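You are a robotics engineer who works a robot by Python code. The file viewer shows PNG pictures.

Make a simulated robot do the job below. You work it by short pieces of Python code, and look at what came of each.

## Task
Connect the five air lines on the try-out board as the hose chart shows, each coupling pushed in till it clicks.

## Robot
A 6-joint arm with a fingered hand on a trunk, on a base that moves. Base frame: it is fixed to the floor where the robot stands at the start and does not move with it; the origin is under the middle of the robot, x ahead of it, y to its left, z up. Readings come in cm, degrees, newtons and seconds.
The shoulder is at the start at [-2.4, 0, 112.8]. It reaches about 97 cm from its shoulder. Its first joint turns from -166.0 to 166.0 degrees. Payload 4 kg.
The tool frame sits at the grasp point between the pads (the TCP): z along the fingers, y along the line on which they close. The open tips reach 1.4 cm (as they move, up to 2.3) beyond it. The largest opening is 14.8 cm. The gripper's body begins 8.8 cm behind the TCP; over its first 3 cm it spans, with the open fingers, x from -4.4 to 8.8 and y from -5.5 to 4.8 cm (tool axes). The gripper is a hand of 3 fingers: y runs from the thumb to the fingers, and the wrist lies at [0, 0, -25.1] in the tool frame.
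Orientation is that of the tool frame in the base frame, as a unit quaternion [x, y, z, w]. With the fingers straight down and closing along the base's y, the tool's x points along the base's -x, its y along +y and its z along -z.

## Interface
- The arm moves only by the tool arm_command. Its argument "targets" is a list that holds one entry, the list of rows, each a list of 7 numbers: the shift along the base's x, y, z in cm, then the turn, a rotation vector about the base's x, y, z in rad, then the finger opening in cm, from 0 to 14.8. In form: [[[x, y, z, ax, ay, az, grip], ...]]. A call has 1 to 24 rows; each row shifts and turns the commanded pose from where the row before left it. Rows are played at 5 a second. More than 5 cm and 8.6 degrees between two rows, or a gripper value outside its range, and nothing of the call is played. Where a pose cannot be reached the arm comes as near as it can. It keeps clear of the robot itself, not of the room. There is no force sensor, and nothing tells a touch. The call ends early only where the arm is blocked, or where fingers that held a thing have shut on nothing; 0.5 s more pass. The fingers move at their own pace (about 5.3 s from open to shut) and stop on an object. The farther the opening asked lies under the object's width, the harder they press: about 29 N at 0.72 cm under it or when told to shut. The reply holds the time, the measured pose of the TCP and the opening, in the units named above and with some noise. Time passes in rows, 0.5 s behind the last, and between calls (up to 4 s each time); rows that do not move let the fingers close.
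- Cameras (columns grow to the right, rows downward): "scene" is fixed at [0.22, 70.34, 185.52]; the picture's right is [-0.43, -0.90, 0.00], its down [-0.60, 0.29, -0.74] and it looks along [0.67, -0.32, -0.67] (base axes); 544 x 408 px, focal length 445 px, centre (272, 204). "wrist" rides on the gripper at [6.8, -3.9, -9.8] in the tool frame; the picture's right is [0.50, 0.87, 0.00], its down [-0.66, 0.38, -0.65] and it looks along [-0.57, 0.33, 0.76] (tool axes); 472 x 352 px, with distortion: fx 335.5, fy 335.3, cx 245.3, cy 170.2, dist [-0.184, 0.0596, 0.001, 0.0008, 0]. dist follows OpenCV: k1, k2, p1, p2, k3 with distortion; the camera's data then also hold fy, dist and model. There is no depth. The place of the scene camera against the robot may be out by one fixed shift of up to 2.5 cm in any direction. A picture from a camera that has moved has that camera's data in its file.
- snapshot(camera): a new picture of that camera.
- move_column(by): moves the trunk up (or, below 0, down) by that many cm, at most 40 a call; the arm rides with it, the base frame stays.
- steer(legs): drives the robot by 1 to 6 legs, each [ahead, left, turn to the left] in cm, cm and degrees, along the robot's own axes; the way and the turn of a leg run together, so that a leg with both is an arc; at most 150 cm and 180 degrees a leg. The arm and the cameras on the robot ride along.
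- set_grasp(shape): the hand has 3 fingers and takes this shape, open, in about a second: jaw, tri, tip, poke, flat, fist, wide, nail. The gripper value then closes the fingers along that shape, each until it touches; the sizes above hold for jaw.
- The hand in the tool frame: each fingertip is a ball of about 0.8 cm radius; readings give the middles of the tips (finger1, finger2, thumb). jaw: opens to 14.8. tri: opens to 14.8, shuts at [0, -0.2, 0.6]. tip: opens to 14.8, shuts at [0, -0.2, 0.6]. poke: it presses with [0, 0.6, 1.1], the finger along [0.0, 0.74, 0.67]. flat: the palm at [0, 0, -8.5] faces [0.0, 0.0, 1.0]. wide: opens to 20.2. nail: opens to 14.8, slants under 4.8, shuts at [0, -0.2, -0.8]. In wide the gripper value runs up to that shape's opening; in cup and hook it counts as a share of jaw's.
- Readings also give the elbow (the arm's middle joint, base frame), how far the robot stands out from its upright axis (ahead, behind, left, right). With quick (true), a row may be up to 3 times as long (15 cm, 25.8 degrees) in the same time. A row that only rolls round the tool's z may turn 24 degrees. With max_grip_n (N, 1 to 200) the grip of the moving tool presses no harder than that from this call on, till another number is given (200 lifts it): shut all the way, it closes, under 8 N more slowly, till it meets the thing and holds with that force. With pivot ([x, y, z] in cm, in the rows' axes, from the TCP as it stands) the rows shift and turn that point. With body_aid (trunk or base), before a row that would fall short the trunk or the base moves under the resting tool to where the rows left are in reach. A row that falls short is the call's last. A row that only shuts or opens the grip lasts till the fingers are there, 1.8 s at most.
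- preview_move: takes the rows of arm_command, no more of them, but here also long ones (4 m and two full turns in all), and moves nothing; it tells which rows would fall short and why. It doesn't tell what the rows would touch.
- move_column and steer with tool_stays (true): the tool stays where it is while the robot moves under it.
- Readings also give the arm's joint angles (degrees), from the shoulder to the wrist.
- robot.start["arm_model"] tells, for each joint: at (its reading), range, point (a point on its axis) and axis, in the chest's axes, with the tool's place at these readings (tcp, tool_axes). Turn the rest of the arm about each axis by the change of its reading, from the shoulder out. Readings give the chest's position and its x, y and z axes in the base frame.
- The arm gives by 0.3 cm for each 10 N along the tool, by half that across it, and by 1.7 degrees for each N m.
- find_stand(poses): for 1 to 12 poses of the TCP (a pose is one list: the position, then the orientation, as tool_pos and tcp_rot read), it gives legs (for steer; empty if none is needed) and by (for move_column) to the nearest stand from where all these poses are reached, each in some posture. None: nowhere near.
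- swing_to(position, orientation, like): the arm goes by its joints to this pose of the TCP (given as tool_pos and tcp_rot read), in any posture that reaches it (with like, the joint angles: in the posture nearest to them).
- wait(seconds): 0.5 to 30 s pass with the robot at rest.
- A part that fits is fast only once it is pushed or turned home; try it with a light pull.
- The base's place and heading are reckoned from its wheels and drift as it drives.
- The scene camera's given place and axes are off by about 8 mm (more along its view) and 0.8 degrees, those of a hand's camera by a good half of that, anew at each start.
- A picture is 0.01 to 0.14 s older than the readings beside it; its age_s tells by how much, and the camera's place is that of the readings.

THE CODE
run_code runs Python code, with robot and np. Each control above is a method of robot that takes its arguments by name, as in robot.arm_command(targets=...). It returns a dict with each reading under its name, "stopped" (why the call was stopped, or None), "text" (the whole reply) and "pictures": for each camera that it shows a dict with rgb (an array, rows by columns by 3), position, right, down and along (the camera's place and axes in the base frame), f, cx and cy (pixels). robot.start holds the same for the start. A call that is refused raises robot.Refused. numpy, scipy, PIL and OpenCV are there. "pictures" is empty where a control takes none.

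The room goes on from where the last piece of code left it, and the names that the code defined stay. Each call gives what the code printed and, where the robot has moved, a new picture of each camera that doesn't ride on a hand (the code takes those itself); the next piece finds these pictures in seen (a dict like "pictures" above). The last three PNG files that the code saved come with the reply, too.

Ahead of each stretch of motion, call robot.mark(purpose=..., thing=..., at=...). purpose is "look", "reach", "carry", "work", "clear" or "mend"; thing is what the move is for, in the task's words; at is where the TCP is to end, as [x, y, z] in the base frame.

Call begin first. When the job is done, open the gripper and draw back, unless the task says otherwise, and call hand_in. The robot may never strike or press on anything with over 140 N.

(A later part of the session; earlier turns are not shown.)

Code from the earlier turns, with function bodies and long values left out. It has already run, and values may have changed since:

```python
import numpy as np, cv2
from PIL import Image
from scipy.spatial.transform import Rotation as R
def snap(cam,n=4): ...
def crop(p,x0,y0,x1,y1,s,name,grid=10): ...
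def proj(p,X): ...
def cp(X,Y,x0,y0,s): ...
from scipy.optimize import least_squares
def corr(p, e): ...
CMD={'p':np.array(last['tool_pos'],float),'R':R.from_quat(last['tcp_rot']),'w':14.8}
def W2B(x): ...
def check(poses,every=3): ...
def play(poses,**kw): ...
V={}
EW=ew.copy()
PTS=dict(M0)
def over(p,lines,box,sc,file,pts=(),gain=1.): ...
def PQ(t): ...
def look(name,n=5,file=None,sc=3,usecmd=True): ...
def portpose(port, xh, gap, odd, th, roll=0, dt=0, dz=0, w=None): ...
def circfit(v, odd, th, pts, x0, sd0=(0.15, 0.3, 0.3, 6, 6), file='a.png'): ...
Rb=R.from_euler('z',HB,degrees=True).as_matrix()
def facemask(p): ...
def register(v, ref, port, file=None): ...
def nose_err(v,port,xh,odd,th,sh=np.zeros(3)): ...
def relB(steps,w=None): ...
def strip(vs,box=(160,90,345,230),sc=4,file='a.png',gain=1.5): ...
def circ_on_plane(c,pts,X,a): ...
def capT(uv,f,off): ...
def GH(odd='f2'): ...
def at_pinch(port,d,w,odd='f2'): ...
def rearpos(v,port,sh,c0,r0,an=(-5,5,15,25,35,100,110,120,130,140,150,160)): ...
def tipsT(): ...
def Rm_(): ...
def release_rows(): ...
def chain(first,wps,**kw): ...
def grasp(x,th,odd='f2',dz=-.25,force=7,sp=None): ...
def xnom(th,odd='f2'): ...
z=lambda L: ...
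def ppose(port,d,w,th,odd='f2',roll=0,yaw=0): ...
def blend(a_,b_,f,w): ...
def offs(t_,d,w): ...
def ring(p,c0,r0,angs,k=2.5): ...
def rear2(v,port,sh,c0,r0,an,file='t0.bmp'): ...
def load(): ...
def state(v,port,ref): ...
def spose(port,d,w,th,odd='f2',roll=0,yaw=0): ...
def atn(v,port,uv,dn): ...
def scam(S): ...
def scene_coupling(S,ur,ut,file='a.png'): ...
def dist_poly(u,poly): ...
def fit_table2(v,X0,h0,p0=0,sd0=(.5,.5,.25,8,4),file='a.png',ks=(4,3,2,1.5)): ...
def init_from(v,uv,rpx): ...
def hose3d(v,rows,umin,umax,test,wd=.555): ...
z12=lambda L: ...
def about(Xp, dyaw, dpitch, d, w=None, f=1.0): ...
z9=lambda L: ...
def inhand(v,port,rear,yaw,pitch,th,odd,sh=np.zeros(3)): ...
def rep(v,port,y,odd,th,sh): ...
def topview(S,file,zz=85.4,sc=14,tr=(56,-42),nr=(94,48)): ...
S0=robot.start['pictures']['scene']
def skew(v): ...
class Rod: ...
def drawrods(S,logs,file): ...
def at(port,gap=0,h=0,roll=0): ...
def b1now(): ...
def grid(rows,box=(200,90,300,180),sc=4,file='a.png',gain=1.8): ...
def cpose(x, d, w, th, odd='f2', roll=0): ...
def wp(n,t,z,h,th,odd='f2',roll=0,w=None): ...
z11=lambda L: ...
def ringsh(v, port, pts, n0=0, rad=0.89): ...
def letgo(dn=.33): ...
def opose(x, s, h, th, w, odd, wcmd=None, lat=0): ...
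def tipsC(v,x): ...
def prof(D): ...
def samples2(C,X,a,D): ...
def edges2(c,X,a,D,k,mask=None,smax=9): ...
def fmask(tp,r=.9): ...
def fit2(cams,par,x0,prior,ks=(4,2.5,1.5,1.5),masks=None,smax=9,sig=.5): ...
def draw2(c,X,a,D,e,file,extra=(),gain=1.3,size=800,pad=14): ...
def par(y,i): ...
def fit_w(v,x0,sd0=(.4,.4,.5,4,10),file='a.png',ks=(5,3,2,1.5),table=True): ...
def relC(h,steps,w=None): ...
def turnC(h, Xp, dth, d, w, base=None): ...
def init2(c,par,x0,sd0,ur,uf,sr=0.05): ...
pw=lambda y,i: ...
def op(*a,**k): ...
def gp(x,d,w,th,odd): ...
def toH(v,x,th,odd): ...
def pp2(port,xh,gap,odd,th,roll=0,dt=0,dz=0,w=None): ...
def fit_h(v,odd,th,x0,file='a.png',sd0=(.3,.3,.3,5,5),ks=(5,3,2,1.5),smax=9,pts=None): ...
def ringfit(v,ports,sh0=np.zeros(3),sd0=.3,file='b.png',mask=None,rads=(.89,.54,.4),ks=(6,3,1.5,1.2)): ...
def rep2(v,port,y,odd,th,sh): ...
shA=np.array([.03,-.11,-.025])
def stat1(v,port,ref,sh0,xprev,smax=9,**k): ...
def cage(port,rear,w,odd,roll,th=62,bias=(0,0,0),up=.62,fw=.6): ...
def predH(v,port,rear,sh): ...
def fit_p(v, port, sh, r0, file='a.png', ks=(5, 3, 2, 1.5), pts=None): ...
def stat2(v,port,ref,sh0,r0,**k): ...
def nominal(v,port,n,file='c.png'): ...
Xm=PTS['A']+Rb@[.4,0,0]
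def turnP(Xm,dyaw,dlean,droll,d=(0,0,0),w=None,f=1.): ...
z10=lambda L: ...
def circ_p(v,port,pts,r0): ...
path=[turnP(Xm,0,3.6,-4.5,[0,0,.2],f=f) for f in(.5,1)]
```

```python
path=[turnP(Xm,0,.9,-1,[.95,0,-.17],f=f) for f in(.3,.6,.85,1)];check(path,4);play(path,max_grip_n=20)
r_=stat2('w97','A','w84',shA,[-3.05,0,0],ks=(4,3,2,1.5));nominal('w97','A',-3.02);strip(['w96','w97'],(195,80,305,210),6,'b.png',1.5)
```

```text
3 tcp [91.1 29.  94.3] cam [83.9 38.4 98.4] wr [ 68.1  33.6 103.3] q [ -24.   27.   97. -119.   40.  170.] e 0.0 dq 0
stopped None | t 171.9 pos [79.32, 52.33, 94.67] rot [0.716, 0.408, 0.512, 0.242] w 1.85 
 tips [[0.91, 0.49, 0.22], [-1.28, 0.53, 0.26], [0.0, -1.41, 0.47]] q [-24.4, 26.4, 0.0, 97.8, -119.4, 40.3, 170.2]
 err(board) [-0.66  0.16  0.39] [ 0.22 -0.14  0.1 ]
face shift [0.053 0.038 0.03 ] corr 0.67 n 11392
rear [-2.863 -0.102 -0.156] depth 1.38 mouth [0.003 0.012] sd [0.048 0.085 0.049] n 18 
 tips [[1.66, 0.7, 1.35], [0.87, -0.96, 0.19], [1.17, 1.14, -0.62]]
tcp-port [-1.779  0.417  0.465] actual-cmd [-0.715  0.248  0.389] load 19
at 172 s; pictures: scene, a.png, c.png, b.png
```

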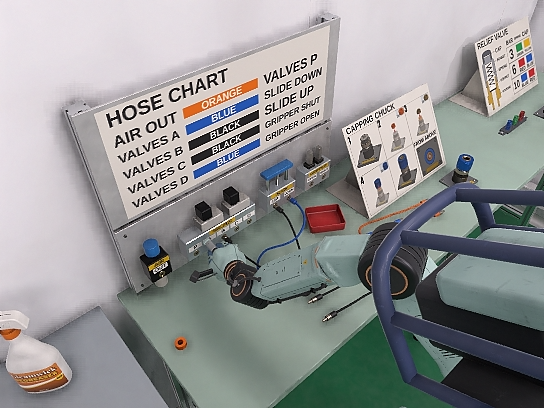

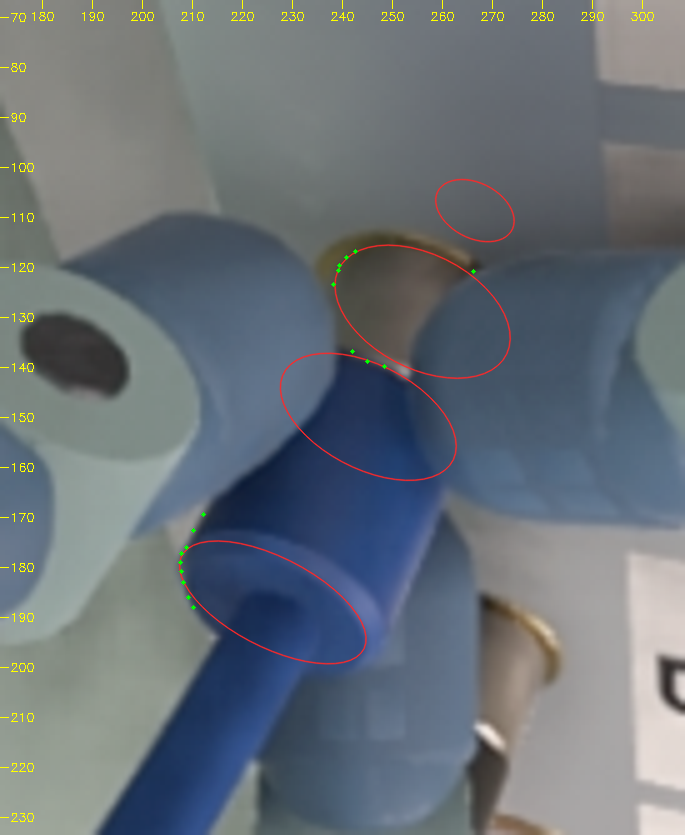

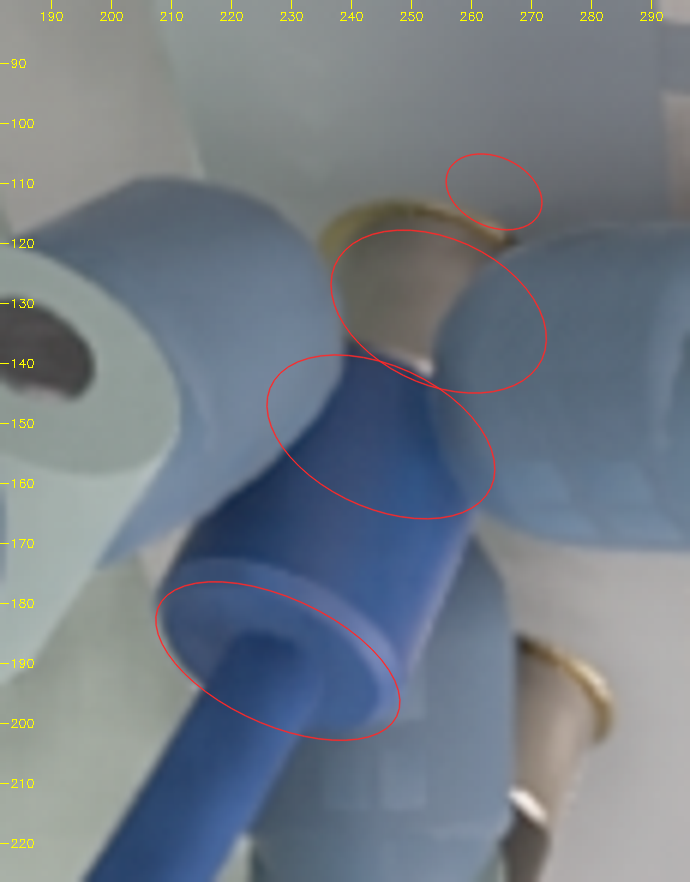

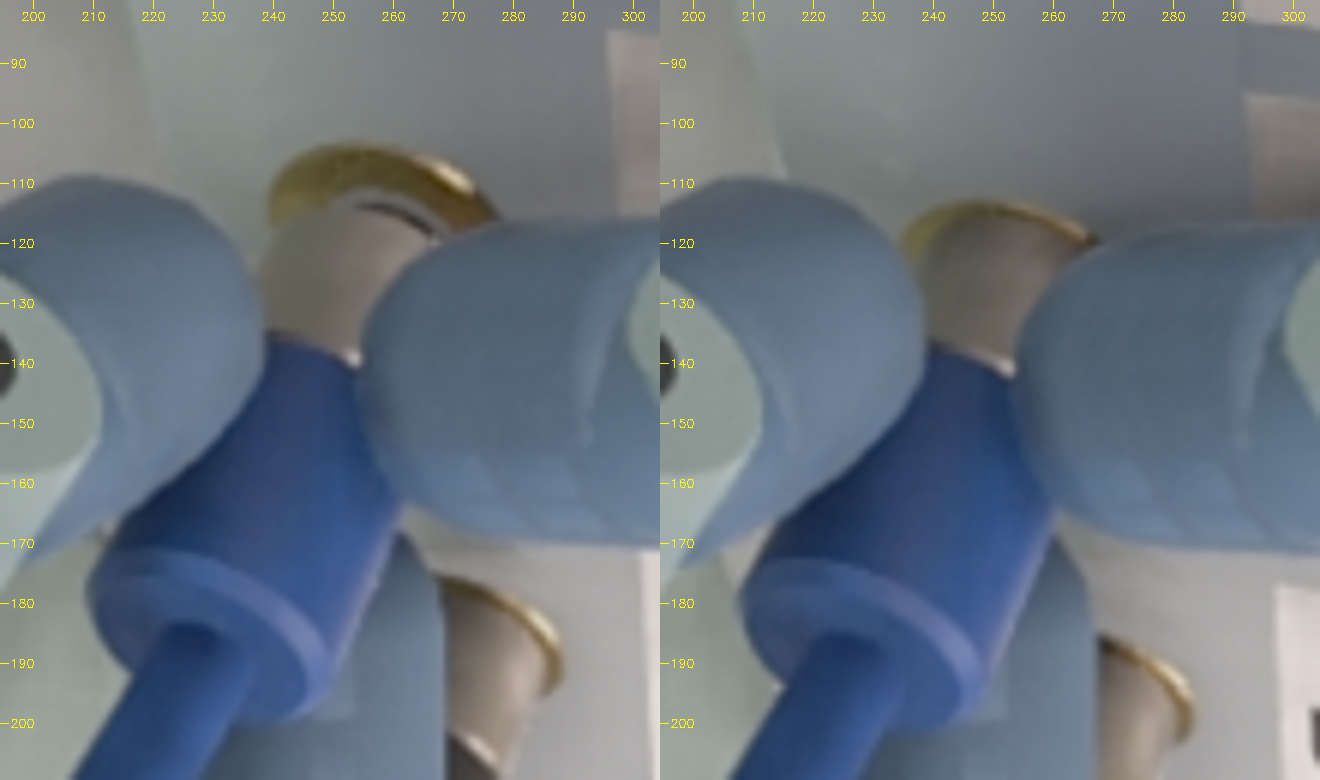

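```python
play(relB([[-.45,.05,.17],[-.45,.05,.13],[-.3,0,.03]]),max_grip_n=20)
r_=stat2('w98','A','w84',shA,[-2.95,0,0],ks=(3,2,1.5),file='t0.bmp');strip(['w97','w98'],(195,80,305,210),5,'b.png',1.5)
S=snap('scene',10);topview(S,'a.png')
```

```text
stopped None | t 172.9 pos [79.1, 52.13, 94.57] rot [0.717, 0.408, 0.511, 0.243] w 1.79 
 tips [[0.85, 0.57, 0.31], [-1.35, 0.58, 0.43], [-0.02, -1.27, 0.54]] q [-24.6, 25.8, 0.0, 98.9, -119.7, 40.7, 170.8]
 err(board) [ 0.27 -0.07 -0.04] [ 0.15 -0.02 -0.03]
face shift [-0.091  0.07   0.027] corr 0.66 n 11707
rear [-2.818 -0.326 -0.105] depth 1.42 mouth [ 0.016 -0.   ] sd [0.048 0.075 0.042] n 18 
 tips [[1.59, 0.67, 1.39], [0.65, -1.02, 0.22], [1.17, 1.14, -0.59]]
tcp-port [-1.929  0.279  0.453] actual-cmd [0.335 0.01  0.048] load -7
at 173 s; pictures: scene, b.png, a.png
```

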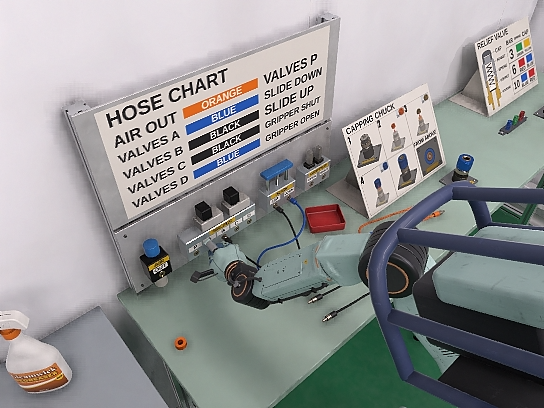

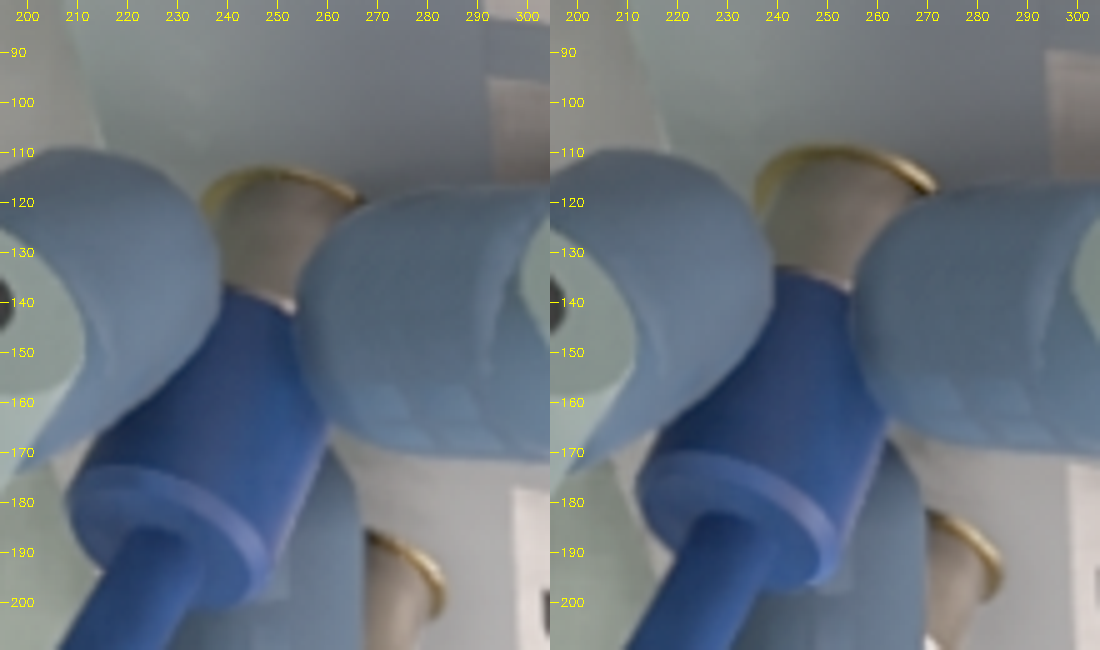

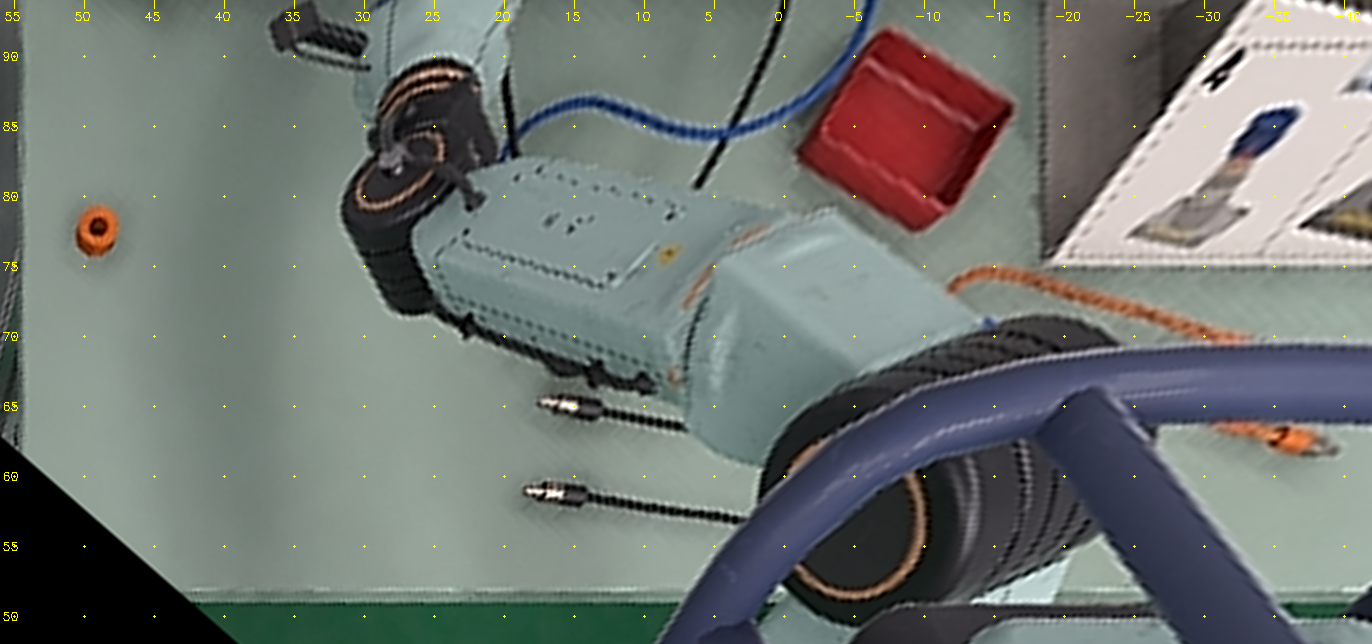

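```python
def k2now():
    r=Rod([64.6,13.3,.75],83,-1);return r
r0=k2now();print(r0.end(1)[0])
def lift(r,e,z=7): P=r.end(e)[0];return (P[0],P[1],z,r.head(e))
print('N->C, F->SHUT');r=k2now();lg=[r.pts()[0]];r.carry(1,[lift(r,1),(72,20,11,35),at('C',2),at('C',-1.2)],lg);r.carry(0,[lift(r,0),(74,-6,11,15),at('SHUT',2),at('SHUT',-1.2)],lg);drawrods(S,lg,'a.png')
print('F->SHUT, N->C');r=k2now();lg=[r.pts()[0]];r.carry(0,[lift(r,0),(74,0,11,35),at('SHUT',2),at('SHUT',-1.2)],lg);r.carry(1,[lift(r,1),(76,16,11,25),at('C',2),at('C',-1.2)],lg);drawrods(S,lg,'b.png')
print('F->C, N->SHUT');r=k2now();lg=[r.pts()[0]];r.carry(0,[lift(r,0),(74,19,11,35),at('C',2),at('C',-1.2)],lg);r.carry(1,[lift(r,1),(72,-4,11,25),at('SHUT',2),at('SHUT',-1.2)],lg);drawrods(S,lg,'c.png')
print('N->SHUT, F->C');r=k2now();lg=[r.pts()[0]];r.carry(1,[lift(r,1),(72,0,11,35),at('SHUT',2),at('SHUT',-1.2)],lg);r.carry(0,[lift(r,0),(76,16,11,25),at('C',2),at('C',-1.2)],lg)
```

```text
[58.011 14.109  0.75 ]
N->C, F->SHUT
[58.011 14.109  7.    83.     0.   ] F [-0.23 -0.05 -0.62] M roll,pitch,yaw [ 0.1 -2.3  0.3] max [0.1 2.3 0.3] | far [65. 13.  1.] 85
[72. 20. 11. 35.  0.] F [-0.27 -0.04 -0.73] M roll,pitch,yaw [ 0.7 -3.2  0.6] max [0.7 3.2 0.7] | far [71. 22.  1.] 66
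[86.122 19.825  9.177  0.     0.   ] F [-0.18 -0.22 -0.71] M roll,pitch,yaw [ 0.6 -3.   3.2] max [0.7 3.1 3.3] | far [77. 28.  1.] 89
[89.322 19.825  9.177  0.     0.   ] F [-0.17 -0.2  -0.7 ] M roll,pitch,yaw [ 0.7 -3.   3.3] max [0.7 3.  3.3] | far [77. 29.  1.] 98
[77.318 28.801  7.    98.207  0.   ] F [ 0.06 -0.1  -0.46] M roll,pitch,yaw [-0.5 -1.6 -0.4] max [0.5 1.7 0.4] | far [89. 20.  9.] 0
[74. -6. 11. 15.  0.] F [ 0.21 -0.51  0.82] M roll,pitch,yaw [ 1.1  1.6 -3.9] max [3.7 7.2 7. ] | far [89. 20.  9.] 0
[ 86.174 -14.894   9.177   0.      0.   ] F [ 0.09  0.66 -0.55] M roll,pitch,yaw [ 0.3 -2.5 -7.3] max [1.3 3.7 8.6] | far [89. 20.  9.] 0
[ 89.374 -14.894   9.177   0.      0.   ] F [-0.    0.66 -0.56] M roll,pitch,yaw [ 0.3 -2.4 -6.8] max [0.3 2.4 7.1] | far [89. 20.  9.] 0
F->SHUT, N->C
[64.6 13.3  7.  83.   0. ] F [-0.23  0.05 -0.62] M roll,pitch,yaw [-0.1 -2.3 -0.3] max [0.2 2.3 0.3] | far [58. 14.  1.] 81
[74.  0. 11. 35.  0.] F [ 0.1   0.06 -0.57] M roll,pitch,yaw [-0.2 -3.1 -0.1] max [0.2 3.1 0.8] | far [58. 13.  1.] 82
[ 86.174 -14.894   9.177   0.      0.   ] F [-0.23  0.22 -0.63] M roll,pitch,yaw [ 0.1 -2.6 -1.1] max [0.2 3.2 1.2] | far [59. 12.  1.] 103
[ 89.374 -14.894   9.177   0.      0.   ] F [-0.25  0.2  -0.63] M roll,pitch,yaw [ 0.1 -2.6 -0.9] max [0.1 2.6 1.1] | far [61. 11.  1.] 107
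[ 60.633  10.776   7.    107.485   0.   ] F [-0.26 -0.11 -0.5 ] M roll,pitch,yaw [-0.3 -1.6 -0.1] max [0.3 1.6 0.3] | far [ 89. -15.   9.] 0
[76. 16. 11. 25.  0.] F [ 0.05 -0.5  -0.59] M roll,pitch,yaw [-0.  -3.   5.7] max [0.3 3.  5.7] | far [ 89. -15.   9.] 0
[86.122 19.825  9.177  0.     0.   ] F [ 0.1  -0.66 -0.56] M roll,pitch,yaw [-0.  -2.5  7.4] max [0.  2.9 7.4] | far [ 89. -15.   9.] 0
[89.322 19.825  9.177  0.     0.   ] F [ 0.   -0.66 -0.57] M roll,pitch,yaw [-0.1 -2.4  6.8] max [0.1 2.4 7.2] | far [ 89. -15.   9.] 0
F->C, N->SHUT
[64.6 13.3  7.  83.   0. ] F [-0.23  0.05 -0.62] M roll,pitch,yaw [-0.1 -2.3 -0.3] max [0.2 2.3 0.3] | far [58. 14.  1.] 81
[74. 19. 11. 35.  0.] F [-0.1  -0.27 -0.67] M roll,pitch,yaw [-0.3 -3.3  4.4] max [0.3 3.3 4.4] | far [57. 20.  1.] 105
[86.122 19.825  9.177  0.     0.   ] F [ 0.01 -0.26 -0.6 ] M roll,pitch,yaw [ 0.1 -2.9  5.8] max [0.3 3.3 5.9] | far [56. 21.  1.] 127
[89.322 19.825  9.177  0.     0.   ] F [-0.05 -0.22 -0.6 ] M roll,pitch,yaw [ 0.2 -2.8  5.1] max [0.2 2.8 5.6] | far [56. 21.  1.] 133
[ 56.429  21.137   7.    132.995   0.   ] F [ 0.09 -0.1  -0.46] M roll,pitch,yaw [-0.1 -1.7  0.2] max [0.1 1.8 0.2] | far [89. 20.  9.] 0
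[72. -4. 11. 25.  0.] F [0.22 0.93 0.51] M roll,pitch,yaw [ 2.4 -6.6  4.6] max [2.4 6.6 6.6] | far [89. 20.  9.] 0
[ 86.174 -14.894   9.177   0.      0.   ] F [ 0.08  0.88 -0.38] M roll,pitch,yaw [ 3.6 -2.9 -8.3] max [5.6 6.3 9.1] | far [89. 20.  9.] 0
[ 89.374 -14.894   9.177   0.      0.   ] F [-0.04  0.87 -0.39] M roll,pitch,yaw [ 3.5 -2.6 -7.8] max [3.5 2.8 8.1] | far [89. 20.  9.] 0
N->SHUT, F->C
[58.011 14.109  7.    83.     0.   ] F [-0.23 -0.05 -0.62] M roll,pitch,yaw [ 0.1 -2.3  0.3] max [0.1 2.3 0.3] | far [65. 13.  1.] 85
[72.  0. 11. 35.  0.] F [ 0.3   0.22 -0.48] M roll,pitch,yaw [ 0.7 -3.1 -1.4] max [0.7 3.1 1.4] | far [64.  9.  1.] 86
[ 86.174 -14.894   9.177   0.      0.   ] F [-0.24  0.23 -0.58] M roll,pitch,yaw [ 2.2 -1.6 -1.3] max [2.3 3.1 2.1] | far [64.  8.  1.] 97
[ 89.374 -14.894   9.177   0.      0.   ] F [-0.26  0.23 -0.59] M roll,pitch,yaw [ 2.3 -1.6 -1.2] max [2.4 1.6 1.2] | far [65.  8.  1.] 104
[ 64.583   8.06    7.    104.309   0.   ] F [-0.29 -0.15 -0.62] M roll,pitch,yaw [-0.4 -2.2  0.3] max [0.4 2.2 0.4] | far [ 89. -15.   9.] 0
[76. 16. 11. 25.  0.] F [ 0.06 -0.6  -0.7 ] M roll,pitch,yaw [ 0.7 -2.7  6.8] max [0.7 2.7 6.8] | far [ 89. -15.   9.] 0
[86.122 19.825  9.177  0.     0.   ] F [ 0.11 -0.74 -0.67] M roll,pitch,yaw [ 0.9 -2.1  8.2] max [0.9 2.7 8.2] | far [ 89. -15.   9.] 0
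[89.322 19.825  9.177  0.     0.   ] F [ 0.01 -0.74 -0.68] M roll,pitch,yaw [ 0.8 -2.2  7.6] max [0.9 2.2 8. ] | far [ 89. -15.   9.] 0
at 173 s; pictures: a.png, b.png, c.png
```

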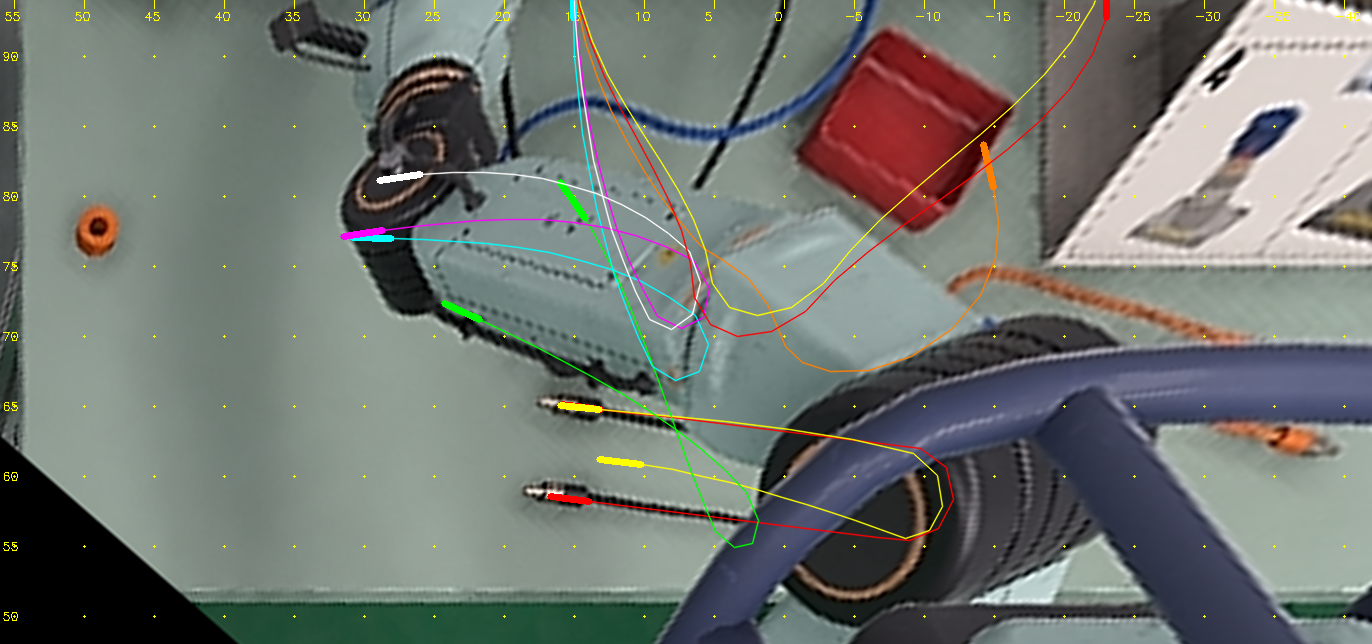

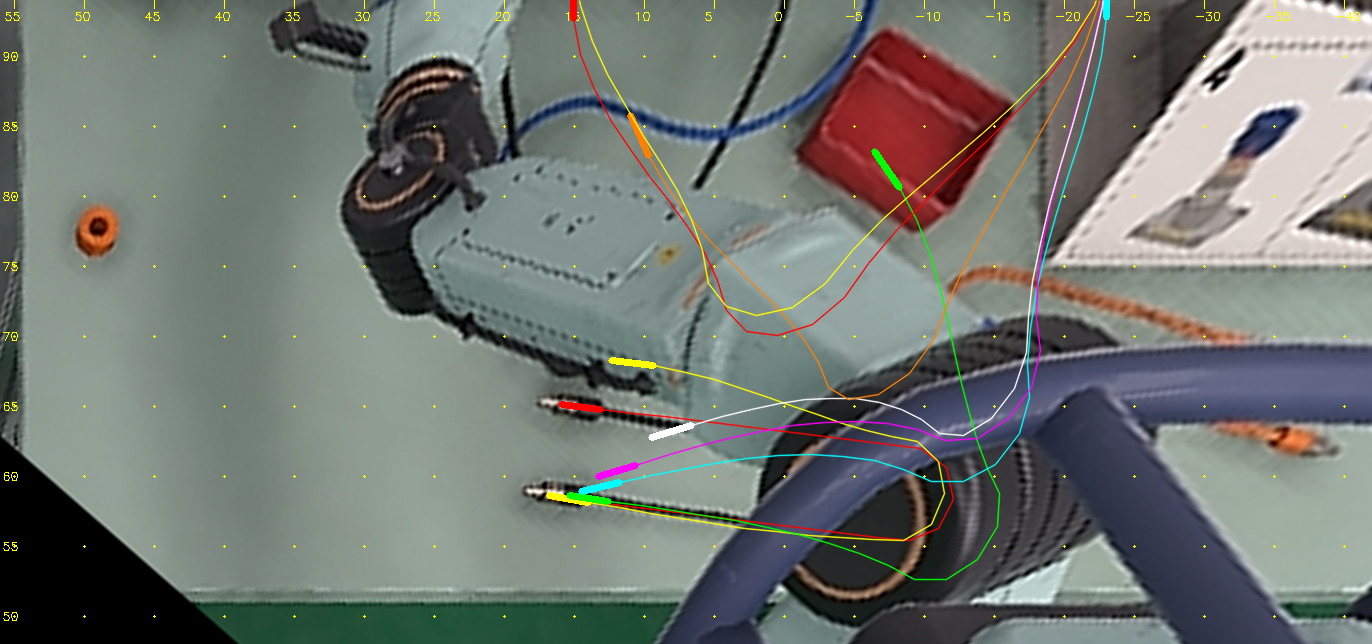

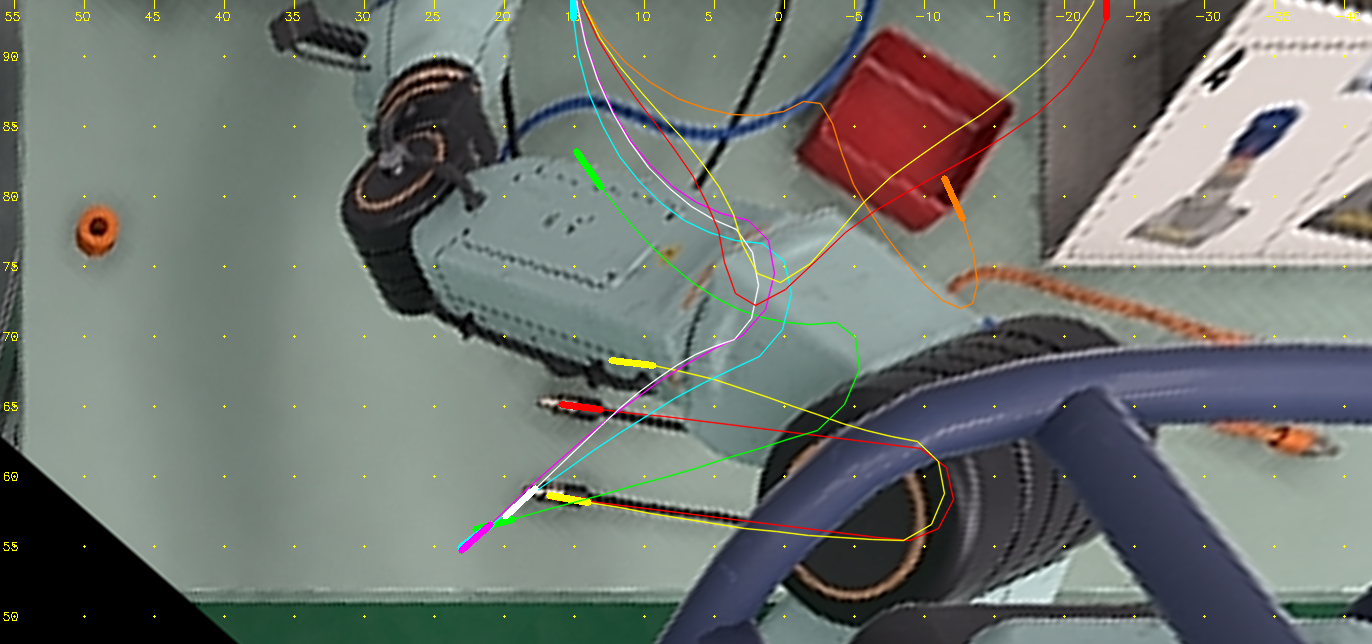

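```python
def b2now(): return Rod([68.4,-22.9,.75],-100,+1)
def ornow(): return Rod([68.6,-36.4,.75],-104,+1)
print(b2now().end(1)[0],ornow().end(1)[0])
print('F->D, N->OPEN');r=b2now();lg=[r.pts()[0]];r.carry(0,[lift(r,0),(76,-8,13,-60),(82,8,13,-20),at('D',2),at('D',-1.2)],lg);r.carry(1,[lift(r,1),(76,-11,11,-30),at('OPEN',2),at('OPEN',-1.2)],lg);drawrods(S0,lg,'a.png')
print('N->OPEN, F->D');r=b2now();lg=[r.pts()[0]];r.carry(1,[lift(r,1),(74,-12,12,-45),at('OPEN',2),at('OPEN',-1.2)],lg);r.carry(0,[lift(r,0),(80,6,13,-25),at('D',2),at('D',-1.2)],lg);drawrods(S0,lg,'b.png')
print('F->OPEN, N->D');r=b2now();lg=[r.pts()[0]];r.carry(0,[lift(r,0),(75,-12,12,-45),at('OPEN',2),at('OPEN',-1.2)],lg);r.carry(1,[lift(r,1),(74,4,13,-35),at('D',2),at('D',-1.2)],lg)
print('orange F->OUT, N->P');r=ornow();lg=[r.pts()[0]];r.carry(0,[lift(r,0),(66,-15,16,-60),(68,10,16,0),(76,34,14,20),at('OUT',2),at('OUT',-1.2)],lg);r.carry(1,[lift(r,1),(76,28,12,-20),at('P',2),at('P',-1.2)],lg);drawrods(S0,lg,'c.png')
```

```text
[ 61.863 -21.747   0.75 ] [ 62.159 -34.794   0.75 ]
F->D, N->OPEN
[  68.4  -22.9    7.  -100.     0. ] F [-0.23 -0.05 -0.62] M roll,pitch,yaw [ 0.1 -2.3  0.3] max [0.2 2.3 0.3] | far [ 62. -22.   1.] -98
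[ 76.  -8.  13. -60.   0.] F [ 0.31 -0.01 -0.51] M roll,pitch,yaw [ 0.5 -3.5  0.3] max [0.5 3.5 1. ] | far [ 63. -17.   1.] -89
[ 82.   8.  13. -20.   0.] F [-0.06 -0.24 -0.69] M roll,pitch,yaw [ 0.2 -3.8  2.1] max [0.4 3.8 2.2] | far [ 63. -15.   1.] -86
[86.133 15.328  9.174  0.     0.   ] F [-0.19 -0.26 -0.63] M roll,pitch,yaw [-0.  -2.6  1.8] max [0.1 3.6 2.2] | far [ 64. -14.   1.] -93
[89.333 15.328  9.174  0.     0.   ] F [-0.21 -0.24 -0.63] M roll,pitch,yaw [-0.1 -2.6  1.5] max [0.1 2.6 1.7] | far [ 65. -13.   1.] -98
[ 64.949 -12.891   7.    -97.607   0.   ] F [-0.26  0.11 -0.51] M roll,pitch,yaw [ 0.3 -1.6  0.1] max [0.3 1.7 0.2] | far [89. 15.  9.] 0
[ 76. -11.  11. -30.   0.] F [ 0.06  0.35 -0.58] M roll,pitch,yaw [-0.  -3.2 -4.3] max [0.3 3.2 4.3] | far [89. 15.  9.] 0
[86.151 -9.472  9.177  0.     0.   ] F [ 0.09  0.34 -0.54] M roll,pitch,yaw [-0.1 -2.6 -4.8] max [0.1 3.1 4.8] | far [89. 15.  9.] 0
[89.351 -9.472  9.177  0.     0.   ] F [-0.    0.34 -0.56] M roll,pitch,yaw [-0.1 -2.6 -4.1] max [0.1 2.6 4.6] | far [89. 15.  9.] 0
N->OPEN, F->D
[  61.863  -21.747    7.    -100.       0.   ] F [-0.23  0.05 -0.62] M roll,pitch,yaw [-0.1 -2.3 -0.3] max [0.1 2.3 0.3] | far [ 68. -23.   1.] -102
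[ 74. -12.  12. -45.   0.] F [ 0.39 -0.24 -0.43] M roll,pitch,yaw [-0.9 -3.5 -0.4] max [0.9 3.5 0.4] | far [ 68. -19.   1.] -98
[86.151 -9.472  9.177  0.     0.   ] F [-0.15  0.17 -0.69] M roll,pitch,yaw [-0.8 -3.  -3.3] max [0.9 3.4 3.3] | far [ 69. -18.   1.] -114
[89.351 -9.472  9.177  0.     0.   ] F [-0.18  0.12 -0.68] M roll,pitch,yaw [-0.8 -2.9 -2.9] max [0.8 2.9 3.2] | far [ 69. -19.   1.] -121
[  69.411  -18.671    7.    -120.816    0.   ] F [-0.05  0.12 -0.48] M roll,pitch,yaw [ 0.6 -1.6  0.2] max [0.6 1.6 0.2] | far [89. -9.  9.] 0
[ 80.   6.  13. -25.   0.] F [ 0.73 -0.22  1.02] M roll,pitch,yaw [2.1 3.4 1.7] max [3.3 4.3 5.8] | far [89. -9.  9.] 0
[86.133 15.328  9.174  0.     0.   ] F [ 0.09 -0.34 -0.54] M roll,pitch,yaw [-0.1 -2.6  4.7] max [2.  5.4 5. ] | far [89. -9.  9.] 0
[89.333 15.328  9.174  0.     0.   ] F [-0.   -0.35 -0.55] M roll,pitch,yaw [-0.1 -2.5  4.1] max [0.1 2.6 4.5] | far [89. -9.  9.] 0
F->OPEN, N->D
[  68.4  -22.9    7.  -100.     0. ] F [-0.23 -0.05 -0.62] M roll,pitch,yaw [ 0.1 -2.3  0.3] max [0.2 2.3 0.3] | far [ 62. -22.   1.] -98
[ 75. -12.  12. -45.   0.] F [ 0.23  0.02 -0.52] M roll,pitch,yaw [ 0.4 -3.2 -1.6] max [0.4 3.2 1.7] | far [ 62. -19.   1.] -89
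[86.151 -9.472  9.177  0.     0.   ] F [-0.09  0.22 -0.62] M roll,pitch,yaw [-0.  -2.8 -4.4] max [0.4 3.2 4.4] | far [ 62. -19.   1.] -98
[89.351 -9.472  9.177  0.     0.   ] F [-0.11  0.18 -0.62] M roll,pitch,yaw [-0.1 -2.7 -4. ] max [0.1 2.8 4.3] | far [ 62. -19.   1.] -106
[  62.463  -19.301    7.    -106.09     0.   ] F [ 0.09  0.08 -0.46] M roll,pitch,yaw [ 0.  -1.8 -0.2] max [0.1 1.8 0.2] | far [89. -9.  9.] 0
[ 74.   4.  13. -35.   0.] F [ 0.51 -0.94  0.34] M roll,pitch,yaw [-1.9 -2.8 -0.7] max [1.9 2.9 2.7] | far [89. -9.  9.] 0
[86.133 15.328  9.174  0.     0.   ] F [ 0.14 -0.67 -0.43] M roll,pitch,yaw [-2.1 -2.4  7.5] max [3.8 4.1 7.6] | far [89. -9.  9.] 0
[89.333 15.328  9.174  0.     0.   ] F [-0.03 -0.7  -0.45] M roll,pitch,yaw [-2.  -2.1  6.8] max [2.2 2.3 7.1] | far [89. -9.  9.] 0
orange F->OUT, N->P
[  68.6  -36.4    7.  -104.     0. ] F [-0.23 -0.05 -0.62] M roll,pitch,yaw [ 0.1 -2.3  0.3] max [0.2 2.3 0.3] | far [ 62. -35.   1.] -102
[ 66. -15.  16. -60.   0.] F [ 0.57 -0.   -0.29] M roll,pitch,yaw [ 1.  -3.6 -2.4] max [1.  3.6 2.6] | far [ 63. -22.   1.] -83
[68. 10. 16.  0.  0.] F [ 0.2  -0.07 -0.56] M roll,pitch,yaw [ 0.5 -4.1  0.1] max [1.1 4.1 2.4] | far [ 61. -11.   1.] -61
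[76. 34. 14. 20.  0.] F [-0.16 -0.23 -0.71] M roll,pitch,yaw [ 0.  -3.8  1.4] max [0.5 4.5 2. ] | far [64.  0.  1.] -78
[86.132 43.83   9.182  0.     0.   ] F [-0.12 -0.31 -0.62] M roll,pitch,yaw [-0.  -2.7  2.7] max [0.  3.8 2.8] | far [69. 12.  1.] -85
[89.332 43.83   9.182  0.     0.   ] F [-0.16 -0.28 -0.63] M roll,pitch,yaw [-0.  -2.7  2.1] max [0.  2.7 2.5] | far [69. 14.  1.] -88
[ 69.491  13.614   7.    -88.14    0.   ] F [-0.27  0.1  -0.51] M roll,pitch,yaw [ 0.3 -1.6  0.2] max [0.3 1.7 0.2] | far [89. 44.  9.] 0
[ 76.  28.  12. -20.   0.] F [ 0.3  0.1 -0.5] M roll,pitch,yaw [-0.4 -3.5 -3.7] max [0.4 3.5 3.7] | far [89. 44.  9.] 0
[86.12  33.325  9.175  0.     0.   ] F [ 0.16  0.05 -0.5 ] M roll,pitch,yaw [-0.3 -2.6 -2. ] max [0.4 3.4 3.5] | far [89. 44.  9.] 0
[89.32  33.325  9.175  0.     0.   ] F [-0.05  0.08 -0.57] M roll,pitch,yaw [-0.2 -2.6 -1.1] max [0.3 2.8 1.7] | far [89. 44.  9.] 0
at 173 s; pictures: a.png, b.png, c.png
```

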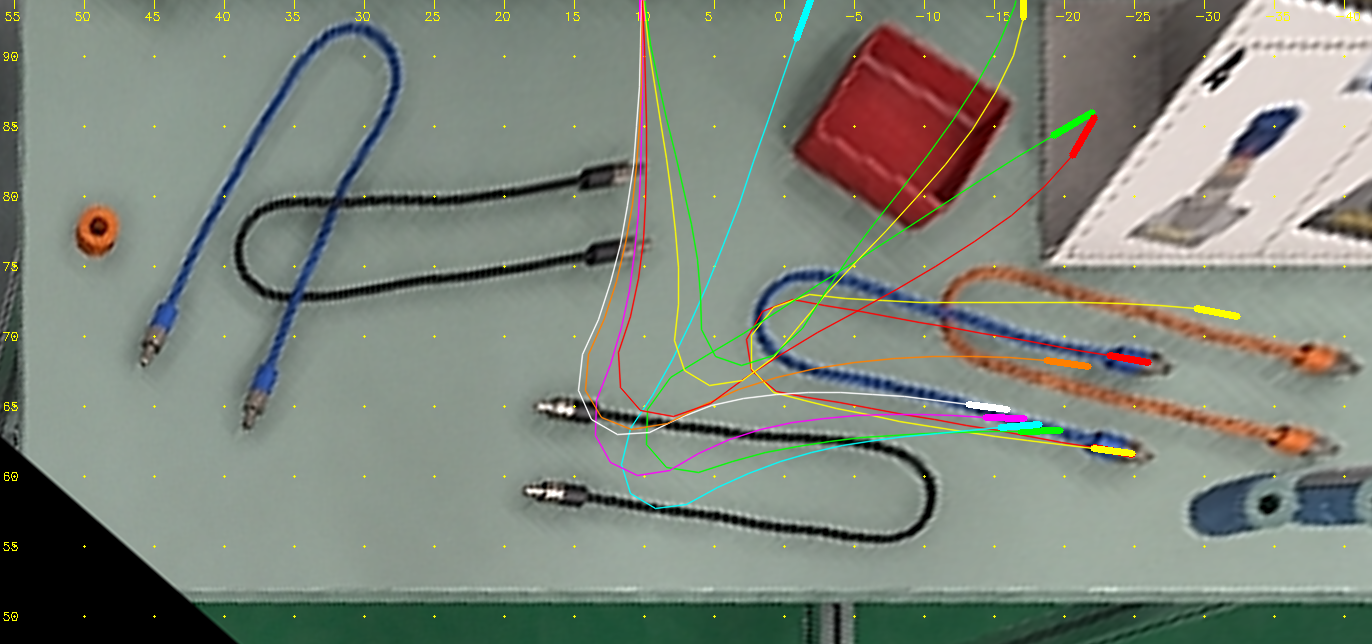

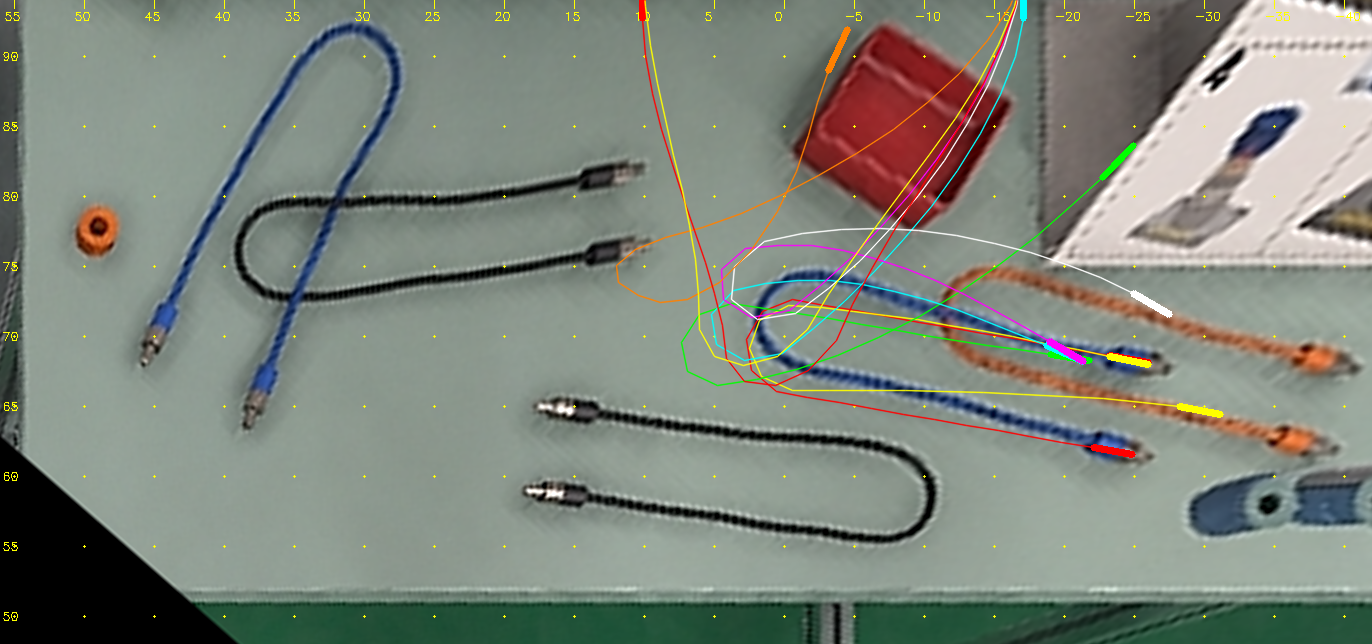

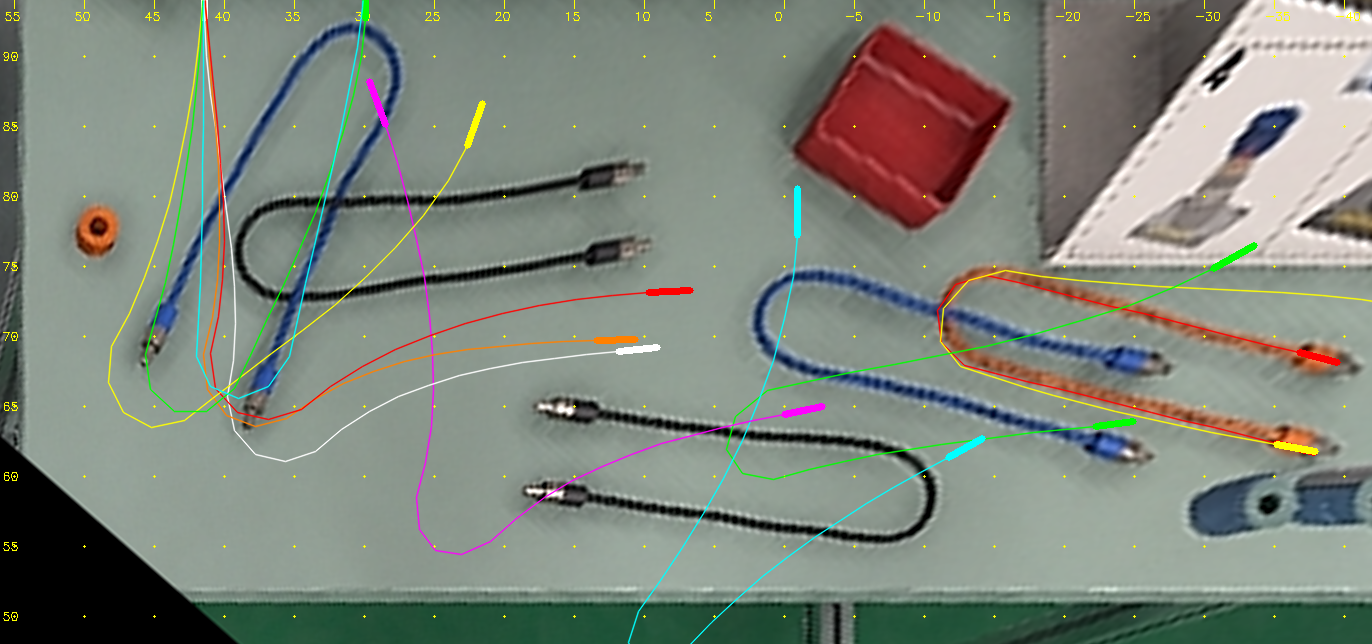

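```python
crop(S,290,95,430,235,8,'a.png',10)
print({k:W2B(v).round(1).tolist() for k,v in PTS.items()})
ims=[V[v]['rgb'] for v in('w3','w4','w5','w46')];Image.fromarray(np.vstack([np.hstack(ims[:2]),np.hstack(ims[2:])])[::-1,::-1]).resize((1416,1056)).save('b.png')
```

```text
{'OUT': [92.2, 43.8, 94.2], 'P': [92.2, 33.3, 94.2], 'A': [92.2, 28.8, 94.2], 'B': [92.2, 24.3, 94.2], 'C': [92.2, 19.8, 94.2], 'D': [92.2, 15.3, 94.2], 'UP': [92.2, 5.5, 94.2], 'DOWN': [92.2, 0.1, 94.2], 'OPEN': [92.2, -9.5, 94.2], 'SHUT': [92.2, -14.9, 94.2], 'b1L_t': [68.1, 45.9, 85.6], 'b1L_r': [72.1, 43.9, 85.6], 'b1R_t': [63.5, 38.5, 85.4], 'b1R_r': [67.5, 36.9, 86.1], 'k1F_t': [82.1, 10.2, 85.4], 'k1F_r': [81.0, 14.5, 85.8], 'k1N_t': [76.4, 9.8, 85.7], 'k1N_r': [75.6, 14.0, 85.8], 'k2F_t': [64.8, 18.0, 85.7], 'k2F_r': [64.2, 13.7, 86.1], 'k2N_t': [58.9, 18.7, 85.7], 'k2N_r': [58.3, 14.4, 86.0], 'nut': [77.3, 49.1, 86.3], 'scrTL': [96.5, 48.3, 108.0], 'scrBL': [96.4, 48.3, 89.0], 'tabBL': [100.7, 53.3, 85.7], 'signBL': [74.1, -18.9, 85.9], 'signback': [93.2, -19.3, 85.7], 'tr1': [89.7, -5.7, 88.2], 'tr2': [84.0, -14.6, 88.0], 'tr3': [76.7, -9.8, 88.6], 'tr4': [82.2, -1.0, 88.7], 'oF_t': [66.2, -40.8, 86.2], 'oF_r': [67.5, -36.7, 86.2], 'oN_t': [60.4, -39.2, 86.2], 'oN_r': [61.8, -34.9, 86.2], 'b2F_t': [66.3, -27.4, 86.2], 'b2F_r': [67.4, -23.2, 86.2], 'b2N_t': [60.1, -26.0, 86.2], 'b2N_r': [61.5, -21.9, 86.2]}
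at 173 s; pictures: a.png, b.png
```

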